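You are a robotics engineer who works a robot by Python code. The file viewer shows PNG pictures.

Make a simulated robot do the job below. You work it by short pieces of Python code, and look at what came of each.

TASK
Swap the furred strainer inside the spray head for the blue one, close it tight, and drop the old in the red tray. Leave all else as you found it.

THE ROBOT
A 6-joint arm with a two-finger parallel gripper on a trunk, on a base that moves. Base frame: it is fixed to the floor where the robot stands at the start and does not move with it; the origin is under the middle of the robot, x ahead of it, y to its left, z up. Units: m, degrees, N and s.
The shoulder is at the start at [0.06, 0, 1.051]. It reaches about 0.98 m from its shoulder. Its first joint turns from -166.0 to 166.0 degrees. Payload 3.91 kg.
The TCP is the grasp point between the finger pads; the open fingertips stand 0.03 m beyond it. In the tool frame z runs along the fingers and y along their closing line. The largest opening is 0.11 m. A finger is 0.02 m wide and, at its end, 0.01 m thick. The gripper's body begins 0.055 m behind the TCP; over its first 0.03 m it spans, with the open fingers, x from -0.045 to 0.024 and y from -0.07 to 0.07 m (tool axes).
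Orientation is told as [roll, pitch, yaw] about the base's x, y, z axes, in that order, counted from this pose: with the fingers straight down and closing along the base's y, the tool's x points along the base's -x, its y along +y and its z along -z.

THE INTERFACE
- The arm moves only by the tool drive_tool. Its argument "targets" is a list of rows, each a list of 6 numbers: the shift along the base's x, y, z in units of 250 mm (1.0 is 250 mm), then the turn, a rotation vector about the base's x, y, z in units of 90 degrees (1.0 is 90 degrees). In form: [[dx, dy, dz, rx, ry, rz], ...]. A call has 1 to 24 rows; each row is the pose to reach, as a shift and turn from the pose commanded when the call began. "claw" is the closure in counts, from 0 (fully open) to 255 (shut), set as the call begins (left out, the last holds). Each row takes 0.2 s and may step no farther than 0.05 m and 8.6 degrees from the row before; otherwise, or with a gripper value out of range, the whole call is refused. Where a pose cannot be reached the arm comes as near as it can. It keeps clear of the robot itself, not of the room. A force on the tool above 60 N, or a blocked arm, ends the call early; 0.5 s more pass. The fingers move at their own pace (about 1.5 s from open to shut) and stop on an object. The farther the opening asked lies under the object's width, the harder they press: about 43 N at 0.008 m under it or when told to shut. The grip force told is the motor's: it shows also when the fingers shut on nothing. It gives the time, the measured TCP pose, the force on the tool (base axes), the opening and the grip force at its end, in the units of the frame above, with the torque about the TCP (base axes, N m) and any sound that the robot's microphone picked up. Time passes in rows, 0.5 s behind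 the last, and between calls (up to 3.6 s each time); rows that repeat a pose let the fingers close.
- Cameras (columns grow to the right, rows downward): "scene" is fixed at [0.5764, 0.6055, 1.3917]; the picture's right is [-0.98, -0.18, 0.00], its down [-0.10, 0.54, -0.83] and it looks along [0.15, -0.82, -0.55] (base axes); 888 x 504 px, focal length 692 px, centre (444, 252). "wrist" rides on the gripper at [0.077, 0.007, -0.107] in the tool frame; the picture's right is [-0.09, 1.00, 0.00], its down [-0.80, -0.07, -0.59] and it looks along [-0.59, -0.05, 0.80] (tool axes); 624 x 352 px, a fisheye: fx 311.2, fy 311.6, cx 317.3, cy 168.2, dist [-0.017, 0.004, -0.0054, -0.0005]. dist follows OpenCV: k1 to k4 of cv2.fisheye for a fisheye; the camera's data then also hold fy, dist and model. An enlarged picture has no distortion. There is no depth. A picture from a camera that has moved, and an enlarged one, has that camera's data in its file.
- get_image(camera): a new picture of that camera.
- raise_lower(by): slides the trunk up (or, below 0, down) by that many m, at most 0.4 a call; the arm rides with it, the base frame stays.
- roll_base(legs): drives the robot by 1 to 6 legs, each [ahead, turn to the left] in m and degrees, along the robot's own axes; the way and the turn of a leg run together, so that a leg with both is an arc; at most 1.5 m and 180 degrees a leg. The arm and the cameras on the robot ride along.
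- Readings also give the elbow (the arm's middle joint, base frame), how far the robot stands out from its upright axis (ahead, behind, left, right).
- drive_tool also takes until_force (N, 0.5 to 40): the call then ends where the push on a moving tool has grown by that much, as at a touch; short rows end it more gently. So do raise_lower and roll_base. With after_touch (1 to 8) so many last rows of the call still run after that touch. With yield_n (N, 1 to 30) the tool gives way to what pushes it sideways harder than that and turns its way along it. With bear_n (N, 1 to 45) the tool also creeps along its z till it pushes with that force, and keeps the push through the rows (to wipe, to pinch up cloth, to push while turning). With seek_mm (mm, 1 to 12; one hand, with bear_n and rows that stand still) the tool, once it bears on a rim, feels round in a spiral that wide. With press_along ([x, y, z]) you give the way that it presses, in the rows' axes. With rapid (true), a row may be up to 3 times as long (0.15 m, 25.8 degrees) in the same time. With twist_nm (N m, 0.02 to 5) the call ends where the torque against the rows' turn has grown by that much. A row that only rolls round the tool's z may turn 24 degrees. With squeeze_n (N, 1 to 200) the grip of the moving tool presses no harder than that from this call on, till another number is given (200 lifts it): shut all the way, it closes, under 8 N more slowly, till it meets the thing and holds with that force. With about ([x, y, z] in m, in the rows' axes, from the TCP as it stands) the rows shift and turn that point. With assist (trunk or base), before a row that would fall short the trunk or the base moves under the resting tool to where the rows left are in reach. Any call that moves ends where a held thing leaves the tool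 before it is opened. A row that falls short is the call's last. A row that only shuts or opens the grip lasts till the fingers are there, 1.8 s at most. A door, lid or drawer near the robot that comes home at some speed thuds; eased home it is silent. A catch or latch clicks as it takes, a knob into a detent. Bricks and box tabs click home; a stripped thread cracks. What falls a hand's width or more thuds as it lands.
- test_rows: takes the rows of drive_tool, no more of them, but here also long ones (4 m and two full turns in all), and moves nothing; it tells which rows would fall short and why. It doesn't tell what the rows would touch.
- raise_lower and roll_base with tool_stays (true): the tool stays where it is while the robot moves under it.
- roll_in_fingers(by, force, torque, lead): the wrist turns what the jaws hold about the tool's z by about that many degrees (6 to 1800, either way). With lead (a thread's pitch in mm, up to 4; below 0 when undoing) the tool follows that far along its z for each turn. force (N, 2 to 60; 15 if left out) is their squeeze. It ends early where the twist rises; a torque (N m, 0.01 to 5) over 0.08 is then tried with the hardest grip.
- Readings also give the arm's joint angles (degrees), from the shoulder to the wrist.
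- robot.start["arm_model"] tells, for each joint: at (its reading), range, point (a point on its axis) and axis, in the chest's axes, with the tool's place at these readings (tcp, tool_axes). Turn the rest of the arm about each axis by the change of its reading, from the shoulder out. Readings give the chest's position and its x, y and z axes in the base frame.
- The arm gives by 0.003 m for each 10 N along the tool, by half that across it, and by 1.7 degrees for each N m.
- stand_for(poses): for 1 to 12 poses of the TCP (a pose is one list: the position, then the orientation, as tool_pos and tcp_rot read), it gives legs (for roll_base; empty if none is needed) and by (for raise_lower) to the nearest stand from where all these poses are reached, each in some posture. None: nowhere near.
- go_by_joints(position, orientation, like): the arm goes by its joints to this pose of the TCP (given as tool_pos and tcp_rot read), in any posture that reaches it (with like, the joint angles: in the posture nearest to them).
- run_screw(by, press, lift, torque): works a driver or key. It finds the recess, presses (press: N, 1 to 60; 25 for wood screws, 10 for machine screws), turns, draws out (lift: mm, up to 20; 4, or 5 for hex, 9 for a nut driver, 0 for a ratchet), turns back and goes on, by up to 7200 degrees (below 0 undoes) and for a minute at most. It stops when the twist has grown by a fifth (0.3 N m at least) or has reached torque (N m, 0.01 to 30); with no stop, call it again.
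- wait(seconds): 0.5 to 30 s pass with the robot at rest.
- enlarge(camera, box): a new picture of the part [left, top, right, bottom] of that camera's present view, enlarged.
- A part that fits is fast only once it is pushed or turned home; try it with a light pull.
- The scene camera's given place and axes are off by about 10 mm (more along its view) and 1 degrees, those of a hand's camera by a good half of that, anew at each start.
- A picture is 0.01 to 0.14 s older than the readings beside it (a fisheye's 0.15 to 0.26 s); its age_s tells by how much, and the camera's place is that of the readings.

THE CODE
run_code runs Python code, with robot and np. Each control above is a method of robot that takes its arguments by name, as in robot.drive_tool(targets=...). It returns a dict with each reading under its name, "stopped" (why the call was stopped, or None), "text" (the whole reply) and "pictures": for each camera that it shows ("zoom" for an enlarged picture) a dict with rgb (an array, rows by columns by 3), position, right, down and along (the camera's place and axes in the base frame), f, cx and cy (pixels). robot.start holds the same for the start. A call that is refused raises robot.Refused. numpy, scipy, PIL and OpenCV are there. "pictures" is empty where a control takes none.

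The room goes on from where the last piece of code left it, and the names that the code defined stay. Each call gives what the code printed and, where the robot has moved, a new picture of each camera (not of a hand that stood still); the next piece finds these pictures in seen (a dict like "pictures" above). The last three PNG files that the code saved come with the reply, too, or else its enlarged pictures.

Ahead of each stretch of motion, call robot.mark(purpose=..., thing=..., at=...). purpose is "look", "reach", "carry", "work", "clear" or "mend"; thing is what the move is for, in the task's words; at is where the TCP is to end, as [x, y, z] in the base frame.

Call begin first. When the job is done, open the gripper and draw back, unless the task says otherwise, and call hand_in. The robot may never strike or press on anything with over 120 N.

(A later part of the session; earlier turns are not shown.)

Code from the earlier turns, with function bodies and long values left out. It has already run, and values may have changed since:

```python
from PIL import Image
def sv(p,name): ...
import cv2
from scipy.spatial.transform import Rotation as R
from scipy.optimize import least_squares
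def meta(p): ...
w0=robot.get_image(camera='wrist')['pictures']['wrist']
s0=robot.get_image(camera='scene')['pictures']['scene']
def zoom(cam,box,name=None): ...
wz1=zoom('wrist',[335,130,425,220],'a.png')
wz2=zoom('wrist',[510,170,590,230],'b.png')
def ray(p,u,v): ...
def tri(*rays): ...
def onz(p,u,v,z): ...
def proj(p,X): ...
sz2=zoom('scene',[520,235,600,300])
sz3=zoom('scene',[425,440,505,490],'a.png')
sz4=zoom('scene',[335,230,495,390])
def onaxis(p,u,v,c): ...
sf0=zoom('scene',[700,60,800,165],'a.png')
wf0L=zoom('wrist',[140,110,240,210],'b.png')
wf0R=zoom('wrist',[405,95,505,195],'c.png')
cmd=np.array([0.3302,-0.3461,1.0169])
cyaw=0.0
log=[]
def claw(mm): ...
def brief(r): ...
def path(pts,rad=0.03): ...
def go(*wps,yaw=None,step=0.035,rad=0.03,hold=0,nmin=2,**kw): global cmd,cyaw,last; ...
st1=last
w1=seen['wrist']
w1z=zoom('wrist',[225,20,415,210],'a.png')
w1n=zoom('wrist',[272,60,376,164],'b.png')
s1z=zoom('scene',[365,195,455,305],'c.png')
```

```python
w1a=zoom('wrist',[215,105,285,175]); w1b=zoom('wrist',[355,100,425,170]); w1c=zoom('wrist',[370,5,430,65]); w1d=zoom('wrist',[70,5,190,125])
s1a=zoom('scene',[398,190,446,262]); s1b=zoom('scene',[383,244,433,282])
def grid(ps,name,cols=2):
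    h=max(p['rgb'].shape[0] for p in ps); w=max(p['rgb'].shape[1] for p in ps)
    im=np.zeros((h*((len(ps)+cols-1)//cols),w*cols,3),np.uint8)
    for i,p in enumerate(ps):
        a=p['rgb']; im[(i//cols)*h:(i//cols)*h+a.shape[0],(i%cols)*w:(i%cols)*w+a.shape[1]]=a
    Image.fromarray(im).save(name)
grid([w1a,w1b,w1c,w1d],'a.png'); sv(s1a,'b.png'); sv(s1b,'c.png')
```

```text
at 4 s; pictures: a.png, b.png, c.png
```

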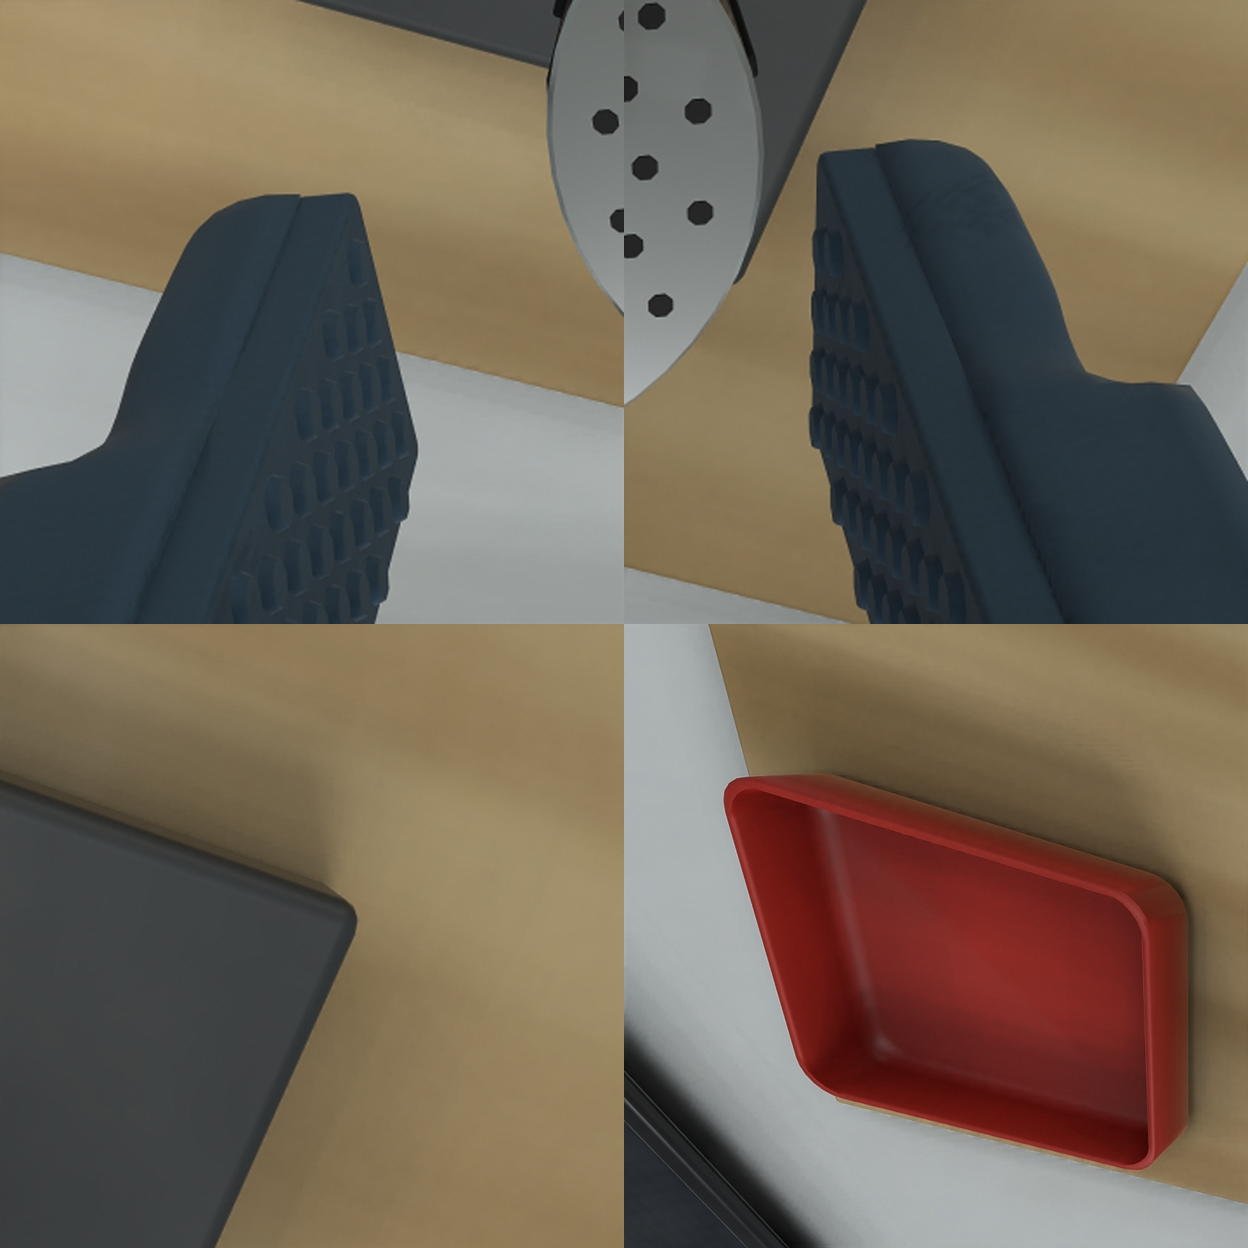

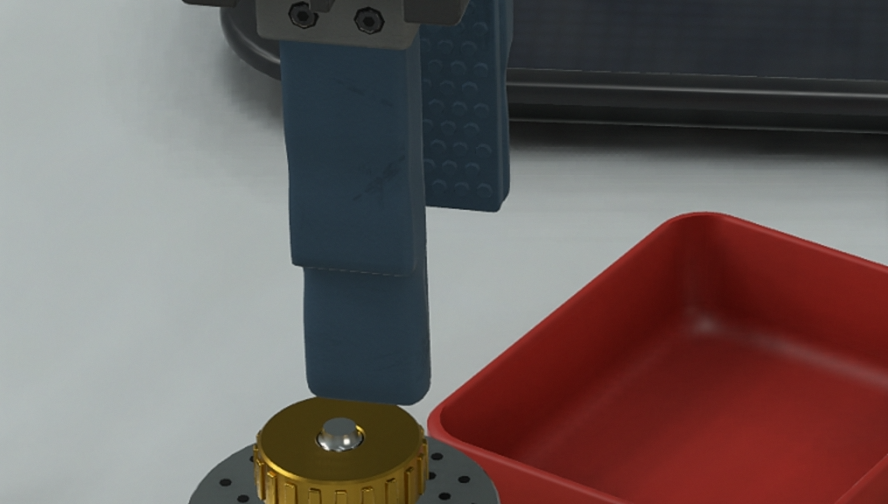

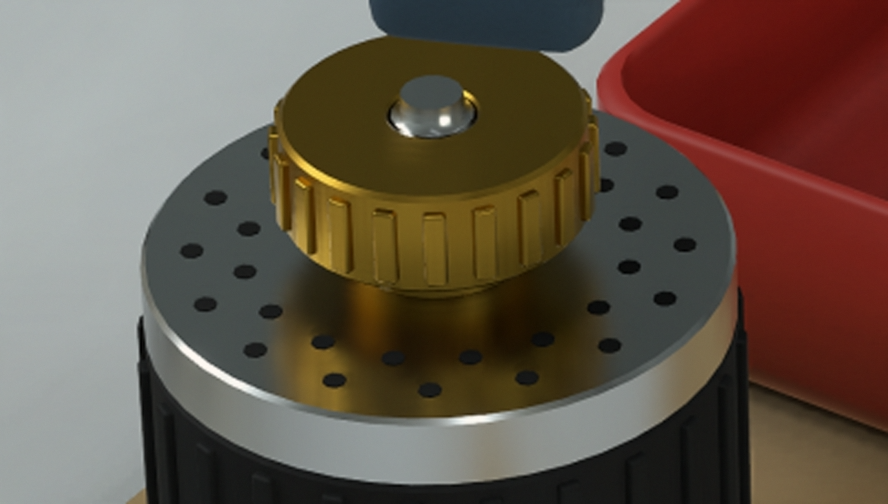

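```python
R0=np.diag([-1.,1,-1])
def Rtool(rot): return R.from_euler('xyz',rot,degrees=True).as_matrix()@R0
def camR(p): return np.stack([p['right'],p['down'],p['along']],1).astype(float)
def orth(M): u,_,vt=np.linalg.svd(M); return u@vt
Mw=orth(Rtool([0,-0.03,0]).T@camR(w0)); tw=np.array([0.077,0.007,-0.107])
Rs=orth(camR(s0)); ts=np.array(s0['position'])
stops={}
def addstop(k,r,w):
    Rt=orth(camR(w))@Mw.T
    pos=0.5*(np.array(r['tool_pos'])+np.array(w['position'])-Rt@tw)
    stops[k]=(pos,Rt)
addstop(0,robot.start,w0); addstop(1,st1,w1)
# observations: (cam, stop, picture, (u,v), point spec, sigma mm)
F=lambda sx,sy,op:('f',sx,sy,op)
obs=[('w',0,wf0L,(412,155),F(1,-1,.1102),.2),('w',0,wf0L,(474,327),F(-1,-1,.1102),.2),('w',0,wf0R,(148,147),F(1,1,.1102),.2),('w',0,wf0R,(122,323),F(-1,1,.1102),.2),
('s',0,sf0,(399,302),F(1,-1,.1102),.4),('s',0,sf0,(332,298),F(-1,-1,.1102),.4),
('w',1,w1a,(356,192),F(1,-1,.0557),.2),('w',1,w1a,(419,450),F(-1,-1,.0557),.2),('w',1,w1b,(818-624,153),F(1,1,.0557),.2),('w',1,w1b,(813-624,425),F(-1,1,.0557),.8),
('s',1,s1a,(500,212),F(1,-1,.0557),.25),
('s',0,sz2,(434,207),'blue',.3),('w',0,wz1,(269.5,492),'blue',.3),
('s',0,sz2,(838,353),'c1',1),('w',0,wz1,(244,104),'c1',1),('s',0,sz3,(434,320),'c2',1),('w',0,wz2,(329,306),'c2',1),
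('s',0,sz4,(452,474),'pF',.8),('w',1,w1c,(357,912-624),'pF',.8),
('s',1,s1b,(431,92),'stud',.15),('w',1,w1n,(313.5,433),'stud',.15),
('s',1,s1b,(433,114),'nut',.2),('w',1,w1n,(314.5,420),'nut',.2),
('s',1,s1z,(716,337),'t1',1.5),('w',1,w1d,(1137-624,905-624),'t1',1.5),
]
ho_w=[(336,145),(421,170),(486,224),(522,295),(523.5,372),(493.5,442),(439,496),(246,153.5),(168.5,195),(115.5,259),(96,335),(109,410),(151,472.5)]
hi_w=[(295,191),(365,197.5),(425.5,228.5),(466,279),(482,338.5),(228,211),(175.5,252.5),(146,309),(142,369.5)]
ho_s=[(215.5,198),(191,250.5),(205,304),(255,350),(334,380),(429.5,390),(526.5,378),(609.5,345.5),(665,299),(684.5,244.5),(667,192),(615.5,148.5)]
hi_s=[(248.5,229),(245,271.5),(271,311.5),(323,342),(393,358.5),(470,357),(542,339),(598,307.5),(629,267),(630.5,224)]
for L,cam,p,k in ((ho_w,'w',w1n,0),(hi_w,'w',w1n,1),(ho_s,'s',s1b,0),(hi_s,'s',s1b,1)):
    for uv in L: obs.append((cam,1,p,uv,('h',k),.15))
init=dict(blue=[0.5596,-0.2804,0.7985],c1=[0.478,-0.2836,0.7706],c2=[0.64,0.116,0.7756],pF=[0.7194,-0.0056,0.784],stud=[0.7467,-0.0864,0.921],nut=[0.7467,-0.0864,0.918],t1=[0.688,-0.225,0.807])
def fix(p,cam,S,st=None):
    q=dict(p)
    if cam=='s': M=R.from_rotvec(S['sr']).as_matrix()@Rs; t=ts+S['st']
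    else:
        if st is None:
            Rt=orth(camR(p))@Mw.T; pos=np.array(p['position'])-Rt@tw
        elif isinstance(st,tuple): pos,Rt=st
        else: pos,Rt=stops[st]; pos=pos+S.get('d%s'%st,0)
        M=Rt@R.from_rotvec(S['wr']).as_matrix()@Mw; t=pos+Rt@(tw+S['wt'])
    q.update(position=t,right=M[:,0],down=M[:,1],along=M[:,2]); return q
extra=[]
def solve(verbose=True):
    V=dict(sr=np.zeros(3),st=np.zeros(3),wr=np.zeros(3),wt=np.zeros(3),fg=np.array([0.01,0.0005,0.03]),ring=np.array([0.7467,-0.083,0.902,0.0235,0.0185,ph0]))
    for k in stops: V['d%s'%k]=np.zeros(3)
    V.update({k:np.array(v,float) for k,v in init.items()})
    ks=list(V); ix=np.cumsum([0]+[len(V[k]) for k in ks]); un=lambda x:{k:x[ix[i]:ix[i+1]] for i,k in enumerate(ks)}
    def res(x,show=False,ang=True):
        S=un(x); out=[S['sr']/0.012,S['st']/0.009,S['wr']/0.008,S['wt']/0.005,(S['fg']-[0.01,0.0005,0.03])/[0.0005,0.0007,0.0007]]
        for k in stops: out.append(S['d%s'%k]/0.0006)
        out.append([(S['c1'][2]-S['c2'][2])/0.001]); out.append((S['stud'][:2]-S['nut'][:2])/0.0002); out.append((S['stud'][:2]-S['ring'][:2])/0.0004)
        for e in extra: out.append(np.atleast_1d(e(S)))
        for cam,st,p,uv,pt,sg in obs:
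            q=fix(p,cam,S,st)
            if isinstance(pt,str): X=S[pt]
            elif callable(pt): X=pt(S)
            elif pt[0]=='f': X=stops[st][0]+S['d%s'%st]+stops[st][1]@np.array([pt[1]*S['fg'][0],pt[2]*(pt[3]/2+S['fg'][1]),S['fg'][2]])
            else:
                g=S['ring']; Y=onz(q,*uv,g[2]); a=np.arctan2(Y[1]-g[1],Y[0]-g[0]); o=g[5]+pt[1]*np.pi/16
                if ang: a=o+np.round((a-o)/(np.pi/8))*np.pi/8
                X=np.array([g[0]+g[3+pt[1]]*np.cos(a),g[1]+g[3+pt[1]]*np.sin(a),g[2]])
            e=(proj(q,X)-uv)*((X-q['position'])@q['along'])/q['f']*1000
            if show and not(isinstance(pt,tuple) and pt[0]=='h' and abs(e).max()<0.15): print(cam,st,pt if not callable(pt) else 'fn',e.round(2))
            out.append(e/sg)
        return np.concatenate(out)
    x=least_squares(lambda x:res(x,ang=False),np.concatenate([V[k] for k in ks]),x_scale=0.001).x
    o=least_squares(res,x,x_scale=0.001); S=un(o.x); sd=un(np.sqrt(np.diag(np.linalg.pinv(o.jac.T@o.jac))))
    if verbose:
        res(o.x,True); print('cost',o.cost)
        for k in ks: print(k,S[k],sd[k])
    return S
ph0=0.0
S=solve()
print('tool',stops[1][0]+S['d1'],'nut rel',S['nut']-stops[1][0]-S['d1'])
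```

```text
w 0 ('f', 1, -1, 0.1102) [0.03 0.12]
w 0 ('f', -1, -1, 0.1102) [ 0.15 -0.1 ]
w 0 ('f', 1, 1, 0.1102) [-0.06 -0.03]
w 0 ('f', -1, 1, 0.1102) [0.03 0.04]
s 0 ('f', 1, -1, 0.1102) [-0.06  0.07]
s 0 ('f', -1, -1, 0.1102) [ 0.18 -0.04]
w 1 ('f', 1, -1, 0.0557) [-0.09  0.02]
w 1 ('f', -1, -1, 0.0557) [-0.02  0.1 ]
w 1 ('f', 1, 1, 0.0557) [ 0.   -0.14]
w 1 ('f', -1, 1, 0.0557) [ 0.02 -0.21]
s 1 ('f', 1, -1, 0.0557) [-0.01 -0.05]
s 0 blue [-0.01 -0.02]
w 0 blue [ 0.01 -0.02]
s 0 c1 [ 0.34 -0.11]
w 0 c1 [0.09 0.39]
s 0 c2 [0.11 0.33]
w 0 c2 [-0.23  0.07]
s 0 pF [-0.19 -0.05]
w 1 pF [-0.03 -0.18]
s 1 stud [0.06 0.02]
w 1 stud [0.03 0.04]
s 1 nut [0.01 0.05]
w 1 nut [-0.07  0.09]
s 1 t1 [0.06 0.  ]
w 1 t1 [0.01 0.05]
cost 11.621781298429855
sr [-0.0007 -0.006   0.0098] [0.0029 0.0022 0.0025]
st [-0.004   0.0237  0.0066] [0.0029 0.0022 0.0031]
wr [0.0006 0.0042 0.0111] [0.0029 0.0024 0.002 ]
wt [-0.0019  0.0009  0.0071] [0.0004 0.0005 0.0009]
fg [0.0098 0.0011 0.0299] [0.0001 0.0002 0.0007]
ring [ 0.7575 -0.081   0.8976  0.0238  0.0188 -2.941 ] [0.0007 0.0006 0.001  0.0001 0.0001 0.002 ]
d0 [ 0.0004 -0.0001 -0.    ] [0.0006 0.0006 0.0006]
d1 [-0.0004 -0.     -0.    ] [0.0006 0.0006 0.0006]
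blue [ 0.5662 -0.2834  0.7864] [0.0006 0.0011 0.0012]
c1 [ 0.4825 -0.2856  0.7594] [0.001  0.0014 0.0016]
c2 [0.6495 0.12   0.7598] [0.0012 0.0018 0.0018]
pF [0.7289 0.0042 0.7772] [0.0009 0.001  0.0017]
stud [ 0.7574 -0.081   0.9156] [0.0007 0.0006 0.001 ]
nut [ 0.7574 -0.0809  0.9131] [0.0007 0.0006 0.001 ]
t1 [ 0.6985 -0.2244  0.7974] [0.0013 0.0033 0.0038]
tool [ 0.7438 -0.0842  0.9742] nut rel [ 0.0136  0.0033 -0.0611]
at 4 s; pictures: none, as the robot has not moved
```

```python
cmd=stops[1][0]+S['d1']
AX=np.array([0.7574,-0.0809])
robot.mark(purpose='reach',thing='nut of the spray head',at=[*AX,0.9312])
st2=go([*AX,0.952],[*AX,0.9312],claw=claw(42),step=0.015,rad=0.012)
w2=st2['pictures'].get('wrist') or robot.get_image(camera='wrist')['pictures']['wrist']
w2n=zoom('wrist',[262,85,382,205],'a.png'); s2b=zoom('scene',[378,232,440,290],'b.png')
```

```text
cmd [ 0.7574 -0.0809  0.9312] 0.0
{'t': 5.1, 'stopped': None, 'tool_pos': [0.7602, -0.0816, 0.9305], 'tcp_rot': [-0.1, 0.0, 0.0], 'force': [0.3, -0.3, 0.6], 'wrist_torque': [0.0, -0.01, 0.01], 'opening': 0.0415, 'grasp_force': 0.1, 'joint angles': [6.7, 55.4, 0.0, 58.0, -0.1, 66.8, -6.7]}
  >> joints allow a turn about the tool's z of: [180.0, -160.0]
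at 5 s; pictures: scene, wrist, a.png, b.png
```

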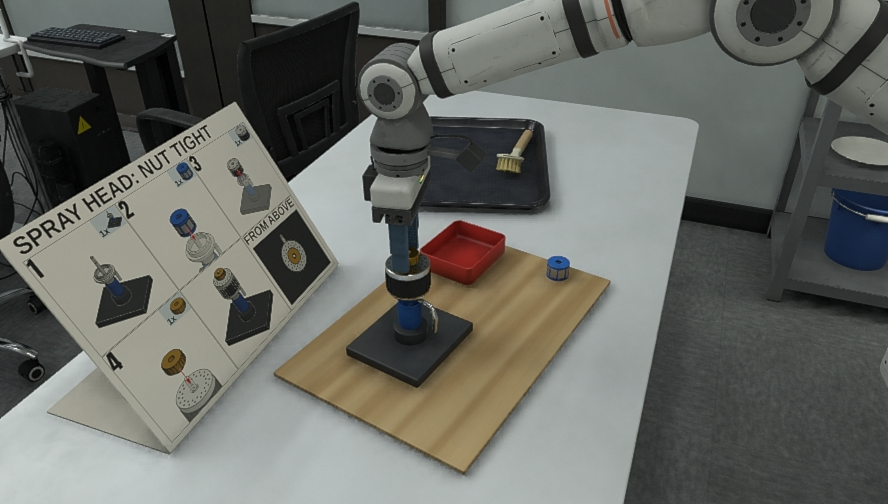

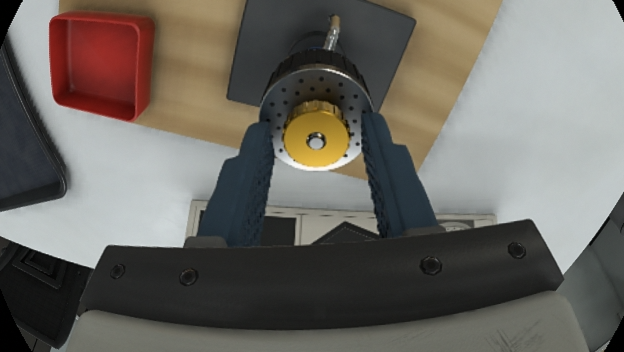

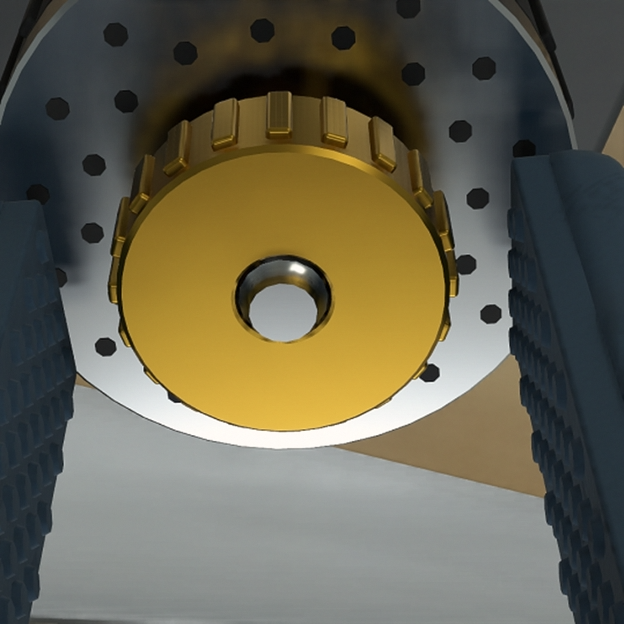

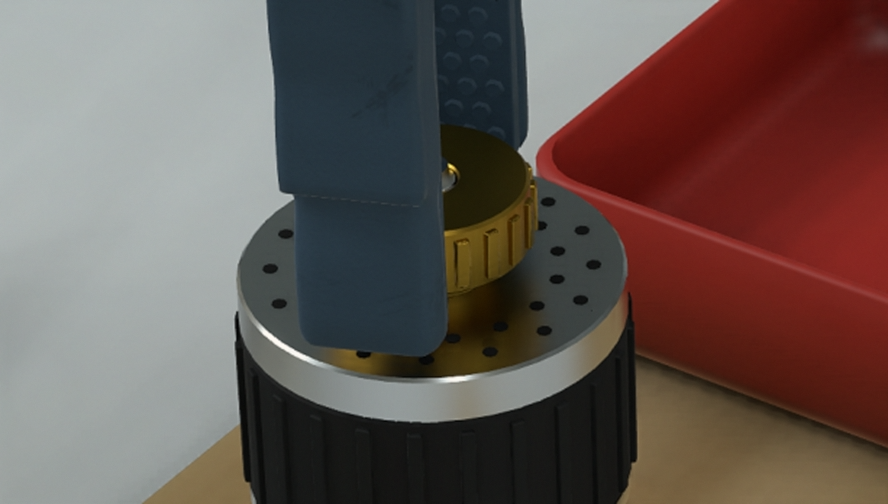

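```python
addstop(2,st2,w2); print(stops[2][0], w2['position'])
obs+=[('w',2,w2n,(283,312.5),'stud',.15),('w',2,w2n,(283.5,297),'nut',.2),('w',2,w2n,(42,200),F(1,-1,.0415),.2),('w',2,w2n,(511,157),F(1,1,.0415),.2)]
for uv in [(116,34.5),(57.5,108),(484,68.5),(490.5,314),(105.5,346.5)]: obs.append(('w',2,w2n,uv,('h',0),.15))
for uv in [(262,30.5),(185,53),(126,101),(94,164.5),(92,232.5),(343.5,38),(413.5,74),(460,131),(477.5,198.5)]: obs.append(('w',2,w2n,uv,('h',1),.15))
ph0=S['ring'][5]
init.update({k:S[k] for k in init})
S=solve()
print('tool',stops[2][0]+S['d2'],'nut rel',S['nut']-stops[2][0]-S['d2'])
```

```text
[ 0.7606 -0.0824  0.9304] [ 0.6841 -0.0759  1.0374]
w 0 ('f', 1, -1, 0.1102) [0.09 0.11]
w 0 ('f', -1, -1, 0.1102) [ 0.19 -0.12]
w 0 ('f', 1, 1, 0.1102) [-0.06 -0.  ]
w 0 ('f', -1, 1, 0.1102) [0.03 0.05]
s 0 ('f', 1, -1, 0.1102) [-0.08  0.04]
s 0 ('f', -1, -1, 0.1102) [ 0.17 -0.08]
w 1 ('f', 1, -1, 0.0557) [-0.04  0.02]
w 1 ('f', -1, -1, 0.0557) [0.02 0.08]
w 1 ('f', 1, 1, 0.0557) [ 0.01 -0.13]
w 1 ('f', -1, 1, 0.0557) [ 0.03 -0.21]
s 1 ('f', 1, -1, 0.0557) [ 0.01 -0.1 ]
s 0 blue [-0.01 -0.01]
w 0 blue [ 0.01 -0.01]
s 0 c1 [ 0.34 -0.09]
w 0 c1 [0.08 0.4 ]
s 0 c2 [0.15 0.35]
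w 0 c2 [-0.23  0.12]
s 0 pF [-0.17 -0.04]
w 1 pF [-0.02 -0.16]
s 1 stud [0.07 0.03]
w 1 stud [0.05 0.02]
s 1 nut [0.02 0.06]
w 1 nut [-0.06  0.08]
s 1 t1 [0.05 0.  ]
w 1 t1 [0.01 0.04]
w 2 stud [-0.02  0.02]
w 2 nut [-0.01  0.02]
w 2 ('f', 1, -1, 0.0415) [-0.19 -0.07]
w 2 ('f', 1, 1, 0.0415) [-0.01  0.04]
cost 16.167841296528284
sr [-0.0011 -0.0053  0.0098] [0.0029 0.0022 0.0024]
st [-0.0039  0.0235  0.0058] [0.0028 0.002  0.003 ]
wr [0.0005 0.0049 0.0107] [0.0026 0.0022 0.0018]
wt [-0.002   0.0008  0.007 ] [0.0004 0.0005 0.0008]
fg [0.0098 0.0011 0.0299] [0.0001 0.0001 0.0007]
ring [ 0.7573 -0.0816  0.8967  0.0238  0.0188 -6.8681] [0.0005 0.0004 0.0009 0.0001 0.0001 0.0018]
d0 [ 0.0004 -0.     -0.0001] [0.0006 0.0006 0.0006]
d1 [-0.0005 -0.0006 -0.0008] [0.0004 0.0004 0.0004]
d2 [0.0002 0.0006 0.0009] [0.0004 0.0004 0.0005]
blue [ 0.5659 -0.2833  0.7863] [0.0006 0.001  0.0012]
c1 [ 0.4823 -0.2855  0.7593] [0.001  0.0013 0.0016]
c2 [0.6491 0.1201 0.7597] [0.0011 0.0017 0.0017]
pF [0.7286 0.0036 0.7763] [0.0008 0.0009 0.0016]
stud [ 0.7573 -0.0816  0.9147] [0.0005 0.0004 0.0009]
nut [ 0.7572 -0.0815  0.9122] [0.0005 0.0004 0.0009]
t1 [ 0.6982 -0.225   0.7967] [0.0012 0.0032 0.0038]
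tool [ 0.7608 -0.0818  0.9313] nut rel [-0.0035  0.0003 -0.0191]
at 5 s; pictures: none, as the robot has not moved
```

```python
def holes(p,thr=None):
    g=cv2.GaussianBlur(cv2.cvtColor(p['rgb'],cv2.COLOR_RGB2GRAY),(0,0),1.0)
    bh=cv2.morphologyEx(g,cv2.MORPH_CLOSE,cv2.getStructuringElement(cv2.MORPH_ELLIPSE,(35,35))).astype(float)
    m=((g<0.72*bh)&(g<75)).astype(np.uint8)
    n,lab,stt,cen=cv2.connectedComponentsWithStats(m); out=[]
    for i in range(1,n):
        x,y,w,h,a=stt[i]
        if 60<a<900 and 0.75<w/h<1.35 and a/(w*h)>0.68 and x>0 and y>0: out.append(cen[i])
    return np.array(out)
def relcam(p):
    Rt=orth(camR(p))@Mw.T
    return fix(p,'w',S,(np.zeros(3),Rt))
def caprel(p,guess):
    q=relcam(p); H=holes(p)
    def res(x):
        rr=np.array([np.linalg.norm(onz(q,u,v,x[2])[:2]-x[:2]) for u,v in H])
        d=rr[:,None]-S['ring'][3:5][None]; return d[np.arange(len(H)),abs(d).argmin(1)]*1000
    best=min((least_squares(res,np.array(guess)+[dx,dy,0],loss='cauchy',f_scale=0.15,x_scale=0.001) for dx in(-.003,0,.003) for dy in(-.002,0,.002)),key=lambda o:o.cost)
    print('cap top rel. to TCP',best.x,'n',len(H),'med res',np.median(abs(best.fun)).round(3)); return best.x
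caprel(w2n,[0,0,-0.035])
cmd=stops[2][0]+S['d2']; AX=np.array([0.7573,-0.0816])
st3=go([AX[0]+0.0003,AX[1],0.9308],claw=claw(38))
w3n=zoom('wrist',[252,55,382,185],'a.png'); c=caprel(w3n,[0,0,-0.035])
```

```text
cap top rel. to TCP [-0.0034  0.0002 -0.0347] n 15 med res 0.009
cmd [ 0.7576 -0.0816  0.9308] 0.0
{'t': 5.8, 'stopped': None, 'tool_pos': [0.7585, -0.0831, 0.9312], 'tcp_rot': [-0.1, 0.0, 0.0], 'force': [0.4, -0.4, -0.4], 'wrist_torque': [0.01, -0.01, -0.02], 'opening': 0.0378, 'grasp_force': 0.0, 'joint angles': [6.7, 54.8, 0.0, 59.0, -0.1, 66.3, -6.6]}
  >> joints allow a turn about the tool's z of: [180.0, -160.0]
cap top rel. to TCP [-0.0017  0.0005 -0.0324] n 16 med res 0.009
at 6 s; pictures: scene, wrist, a.png
```

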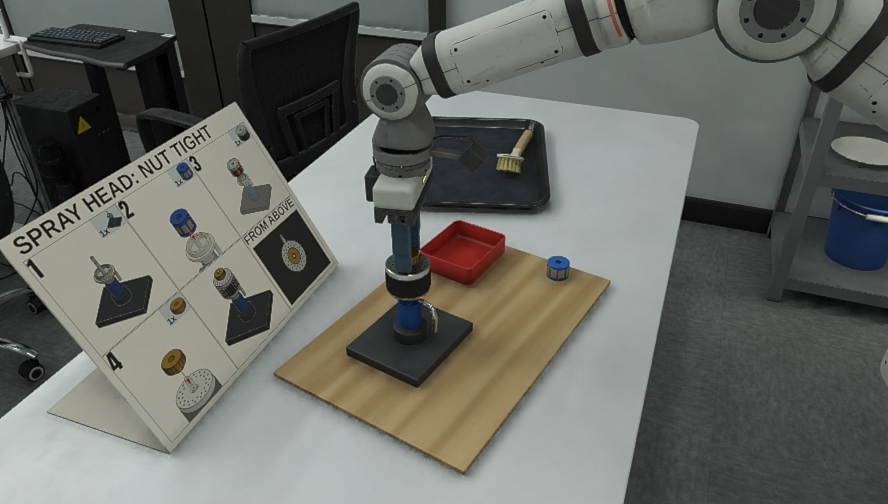

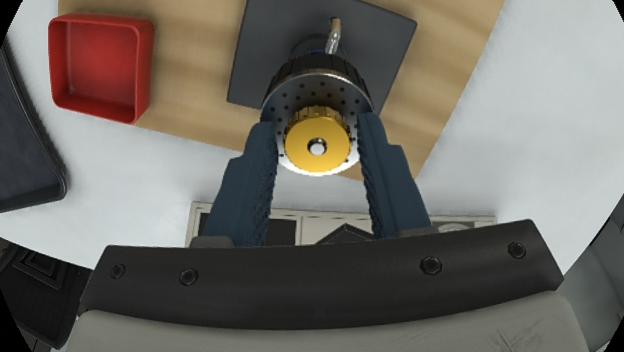

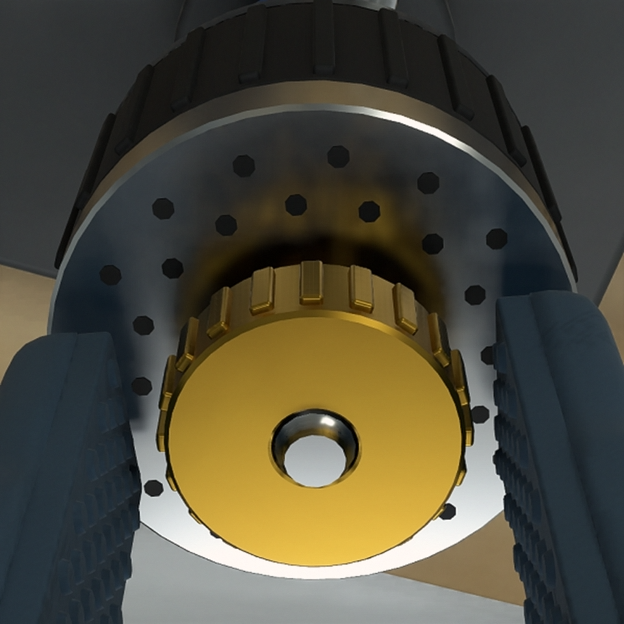

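```python
am=robot.start['arm_model']
def fk(r):
    q=np.array(r['joint angles'],float); X=np.array(am['tcp'],float)
    for i in range(6,-1,-1):
        ax=np.array(am['axis'][i],float)
        if np.linalg.norm(ax)<0.5: continue
        p=np.array(am['point'][i]); X=p+R.from_rotvec(ax/np.linalg.norm(ax)*np.radians(q[i]-am['at'][i])).apply(X-p)
    return np.array(r['chest position'])+np.array(r['chest axes']).T@X
for r in (robot.start,st1,st2,st3): print(fk(r),r['tool_pos'],r['chest position'])
w3n=zoom('wrist',[252,55,382,185]); c=caprel(w3n,[0,0,-0.035]); print(w3n['position'])
r=robot.get_image(camera='wrist'); print(r['text'])
```

```text
[ 0.3318 -0.3458  1.0166] [0.3293, -0.3455, 1.0166] [0.0015, 0.0002, 1.0506]
[ 0.7449 -0.084   0.9739] [0.7438, -0.0849, 0.9747] [0.0016, 0.0002, 1.0506]
[ 0.7612 -0.0823  0.9293] [0.7602, -0.0816, 0.9305] [0.0017, 0.0002, 1.0506]
[ 0.7587 -0.0819  0.9306] [0.7585, -0.0831, 0.9312] [0.0016, 0.0003, 1.0506]
cap top rel. to TCP [-0.0017  0.0005 -0.0324] n 15 med res 0.008
[ 0.6792 -0.0752  1.0375]
taken
at 6 s; pictures: 047_zoom.png
```

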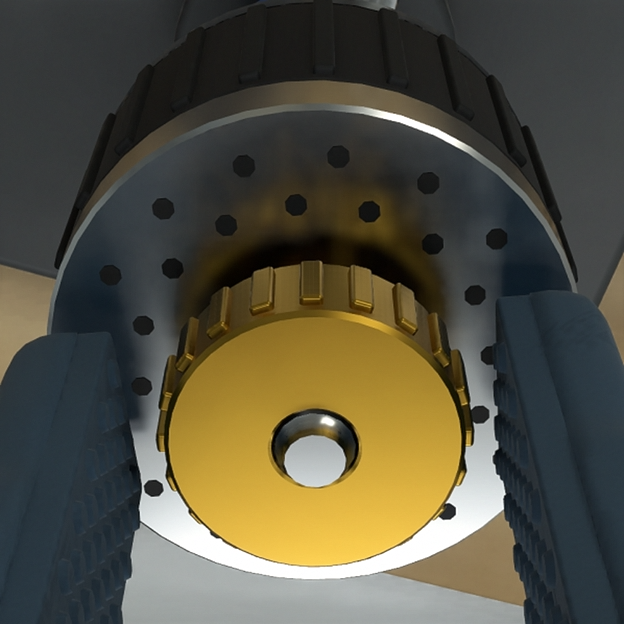

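```python
s3b=zoom('scene',[378,232,440,290],'b.png')
def shift(a,b,box,m=40):
    l,t,r_,bt=box; A=a['rgb'][t:bt,l:r_]; B=b['rgb'][max(t-m,0):bt+m,l-m:r_+m]
    res=cv2.matchTemplate(B,A,cv2.TM_CCOEFF_NORMED); _,mx,_,loc=cv2.minMaxLoc(res); return loc[0]-m,loc[1]-min(m,t),mx
print(shift(s2b,s3b,(300,50,430,215)))
q=fix(s3b,'s',S); X=np.array([0.76,-0.05,0.92])
for d in ([-0.0017,-0.0003-0.00185,-0.0023],[-0.0025,0.0-0.00185,0.001]): print(proj(q,X+d)-proj(q,X))
```

```text
(21, -3, 0.8836831450462341)
[15.9767  6.2336]
[ 20.058  -11.3235]
at 6 s; pictures: b.png
```

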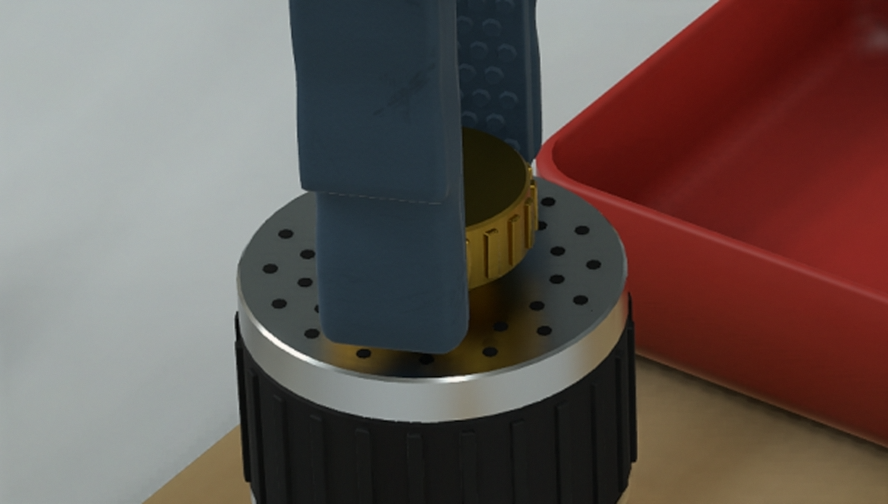

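```python
st3=robot.wait(seconds=0.5); brief(st3); print(fk(st3))
w3=robot.get_image(camera='wrist')['pictures']['wrist']
w3n=zoom('wrist',[252,55,382,185],'a.png'); c=caprel(w3n,[0,0,-0.035]); print(w3n['position'])
s3b=zoom('scene',[378,232,440,290]); print(shift(s2b,s3b,(300,50,430,215)))
sbase0=zoom('scene',[335,230,495,390])
```

```text
{'t': 6.3, 'stopped': None, 'tool_pos': [0.7586, -0.0832, 0.931], 'tcp_rot': [-0.1, 0.0, 0.0], 'force': [0.0, -0.5, 0.1], 'wrist_torque': [0.0, 0.01, 0.0], 'opening': 0.0378, 'grasp_force': 0.0, 'joint angles': [6.7, 54.8, 0.0, 59.0, -0.1, 66.3, -6.6]}
  >> mean force: [0.07, 0.01, 0.07]
[ 0.7587 -0.082   0.9305]
cap top rel. to TCP [-0.0008  0.0001 -0.0327] n 14 med res 0.012
[ 0.6794 -0.0753  1.0374]
(23, -5, 0.9057778120040894)
at 6 s; pictures: scene, wrist, a.png
```

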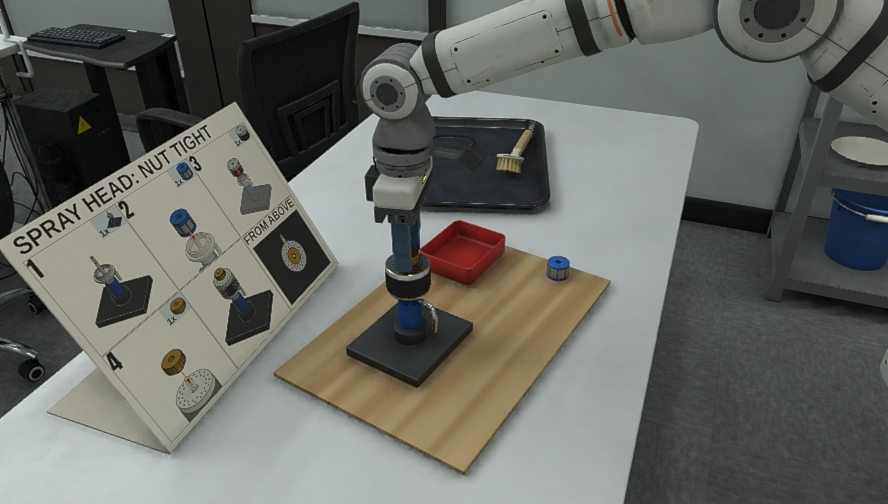

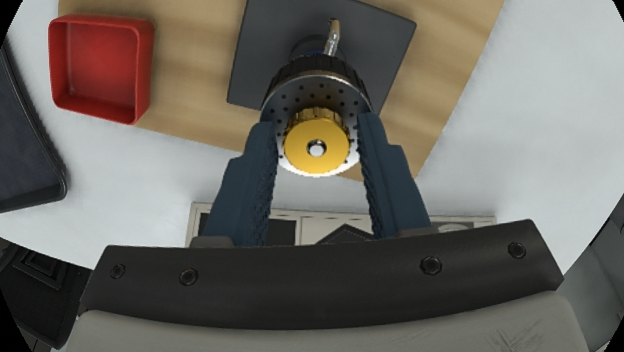

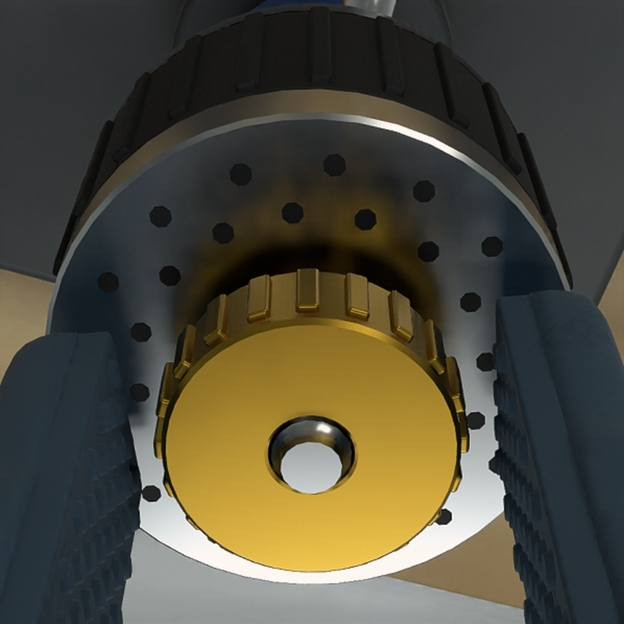

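```python
cmd=fk(st3); AX=(cmd+c)[:2]; ZC=cmd[2]+c[2]; print(AX,ZC)
robot.mark(purpose='work',thing='nut of the spray head',at=[*AX,0.932])
r=robot.roll_in_fingers(by=-180,force=20,torque=1.0,lead=-1.5); last=r; brief(r); print(fk(r))
w4n=zoom('wrist',[252,55,382,185],'a.png'); s4b=zoom('scene',[378,232,440,290],'b.png'); zoom('scene',[335,230,495,390],'c.png');
```

```text
[ 0.7579 -0.082 ] 0.897805350776239
{'t': 19.4, 'stopped': None, 'tool_pos': [0.7591, -0.081, 0.9315], 'tcp_rot': [-0.1, -0.1, 0.0], 'force': [-1.0, 0.0, 0.6], 'wrist_torque': [0.04, 0.01, 0.0], 'opening': 0.0448, 'grasp_force': 0.1, 'joint angles': [6.7, 54.8, 0.0, 58.8, -0.1, 66.4, -6.7]}
  >> mean force: [-0.53, 0.01, -0.91]
  >> fingers rolled: -180.0
  >> strokes: 3
[ 0.7595 -0.0821  0.9318]
at 19 s; pictures: scene, wrist, a.png, b.png, c.png
```

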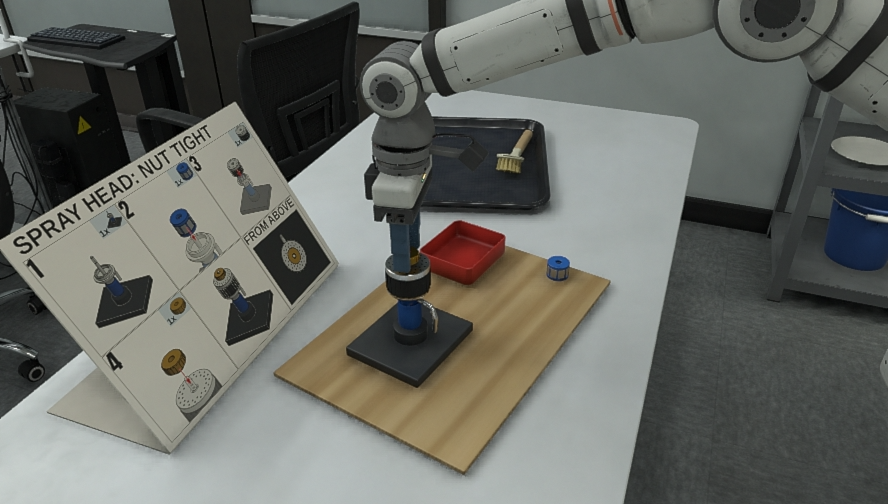

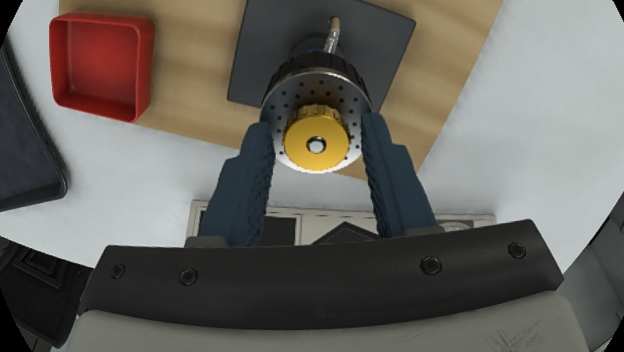

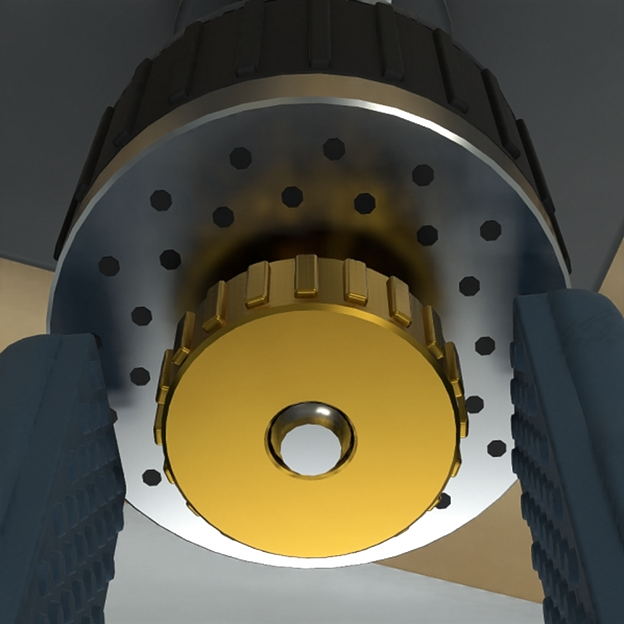

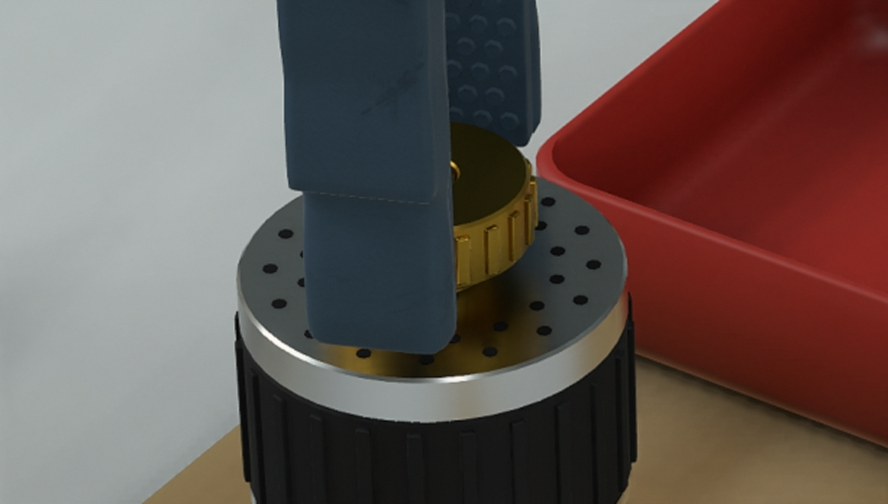

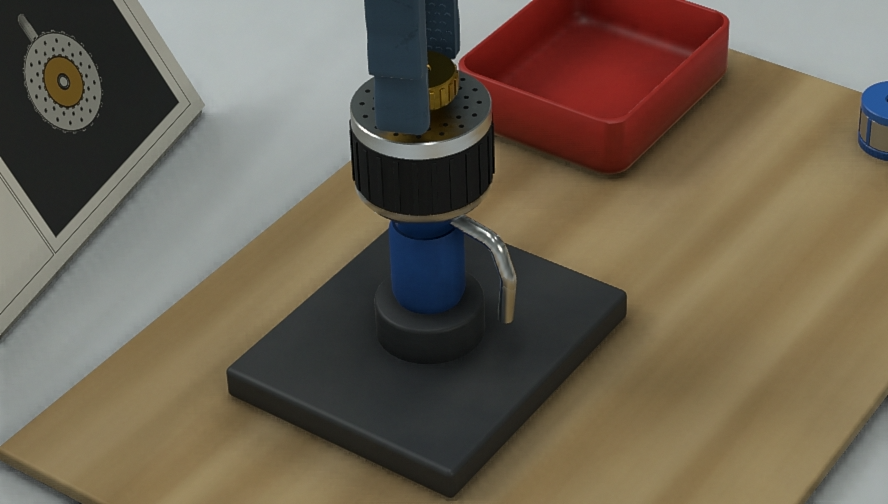

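```python
c=caprel(w4n,[0,0,-0.034])
def subshift(a,b,box,m=25):
    l,t,r_,bt=box; up=lambda im:cv2.resize(im,None,fx=4,fy=4,interpolation=cv2.INTER_CUBIC)
    A=up(a['rgb'][t:bt,l:r_]); B=up(b['rgb'][t-m:bt+m,l-m:r_+m])
    res=cv2.matchTemplate(B,A,cv2.TM_CCOEFF_NORMED); _,mx,_,loc=cv2.minMaxLoc(res); return loc[0]/4-m,loc[1]/4-m,mx
print(subshift(s3b,s4b,(472,200,530,285),12))
q=fix(s3b,'s',S); X=np.array([0.75,-0.07,0.91]); print(proj(q,X+[0,0,0.001])-proj(q,X))
```

```text
cap top rel. to TCP [-0.0016  0.0001 -0.0346] n 18 med res 0.01
(0.25, -3.75, 0.9818242192268372)
[-0.2183 -5.7329]
at 19 s; pictures: none, as the robot has not moved
```

```python
robot.mark(purpose='work',thing='nut of the spray head',at=[*AX,0.937])
r=robot.roll_in_fingers(by=-1200,force=15,lead=-1.5); last=r; brief(r); print(fk(r))
w5n=zoom('wrist',[252,55,382,185],'a.png'); s5b=zoom('scene',[378,232,440,290],'b.png')
c=caprel(w5n,np.r_[AX,ZC]-fk(r))
```

```text
{'t': 72.9, 'stopped': None, 'tool_pos': [0.76, -0.0814, 0.9398], 'tcp_rot': [0.3, 0.3, 121.1], 'force': [0.2, -1.0, 0.8], 'wrist_torque': [0.0, 0.02, 0.01], 'opening': 0.0448, 'grasp_force': 0.1, 'joint angles': [6.5, 54.5, 0.0, 58.3, -0.5, 67.3, -127.4]}
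  >> mean force: [-0.73, 0.03, -3.32]
  >> fingers rolled: -1200.0
  >> strokes: 8
[ 0.7599 -0.081   0.9384]
cap top rel. to TCP [-0.0002 -0.001  -0.043 ] n 16 med res 0.007
at 73 s; pictures: scene, wrist, a.png, b.png
```

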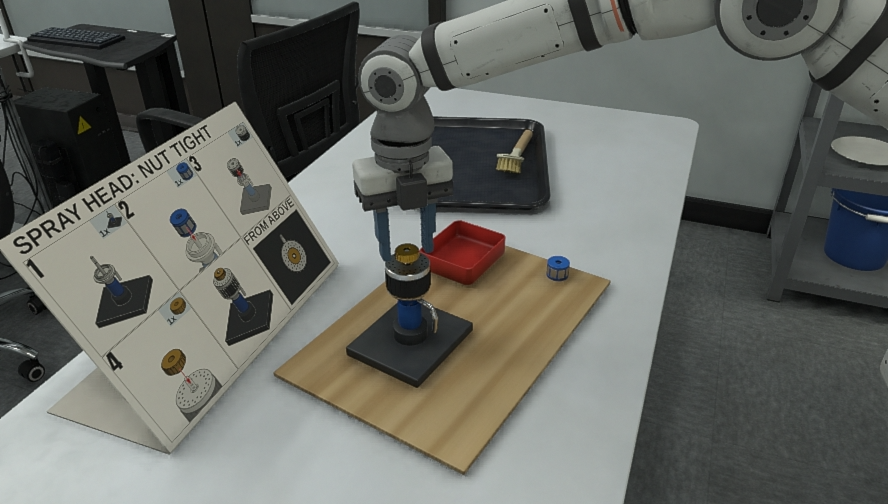

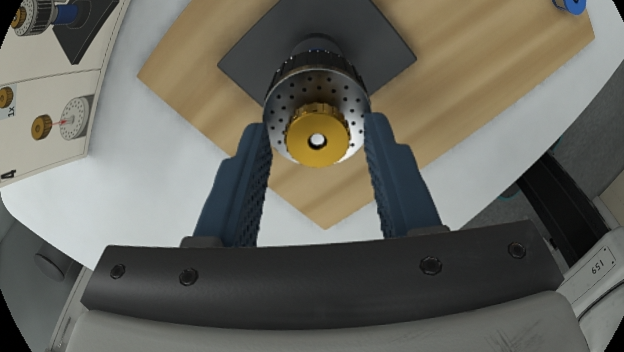

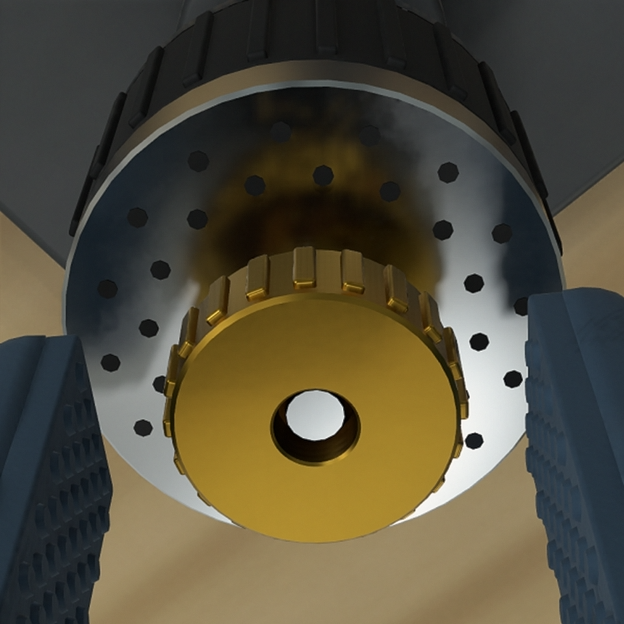

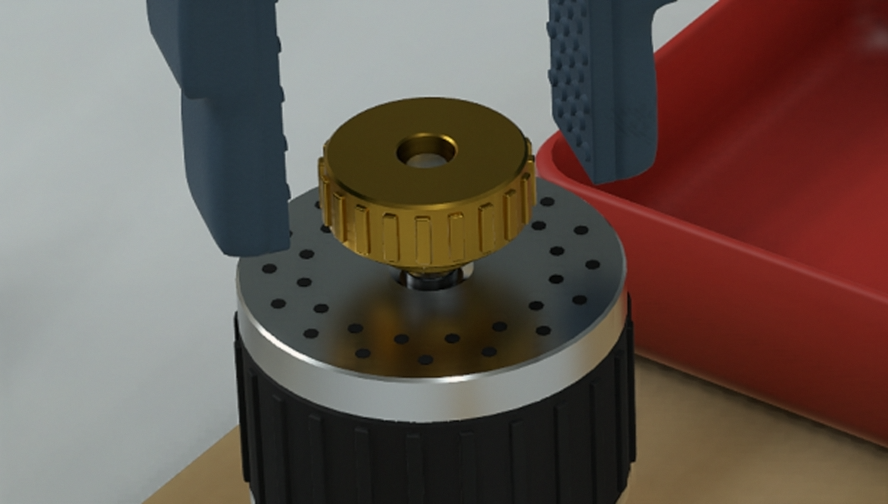

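```python
st5=robot.wait(seconds=0.5); brief(st5); print(fk(st5))
w5=robot.get_image(camera='wrist')['pictures']['wrist']
w5n=zoom('wrist',[252,55,382,185]); s5b=zoom('scene',[378,232,440,290],'b.png')
c=caprel(w5n,np.r_[AX,ZC]-fk(st5))
w5c1=zoom('wrist',[305,205,350,245]); w5c2=zoom('wrist',[120,55,165,100]); w5p1=zoom('wrist',[200,45,245,90]); w5p2=zoom('wrist',[390,35,435,80])
grid([w5c1,w5c2,w5p1,w5p2],'a.png')
s5c=zoom('scene',[265,335,375,395],'c.png')
```

```text
{'t': 73.4, 'stopped': None, 'tool_pos': [0.7597, -0.0814, 0.9395], 'tcp_rot': [0.3, 0.3, 121.1], 'force': [-0.2, -0.1, -0.2], 'wrist_torque': [-0.02, 0.03, 0.01], 'opening': 0.0448, 'grasp_force': 0.1, 'joint angles': [6.5, 54.5, 0.0, 58.3, -0.5, 67.3, -127.4]}
  >> mean force: [-0.01, 0.05, 0.14]
[ 0.7597 -0.081   0.9386]
cap top rel. to TCP [ 0.0002 -0.0017 -0.0411] n 17 med res 0.009
at 73 s; pictures: scene, wrist, b.png, a.png, c.png
```

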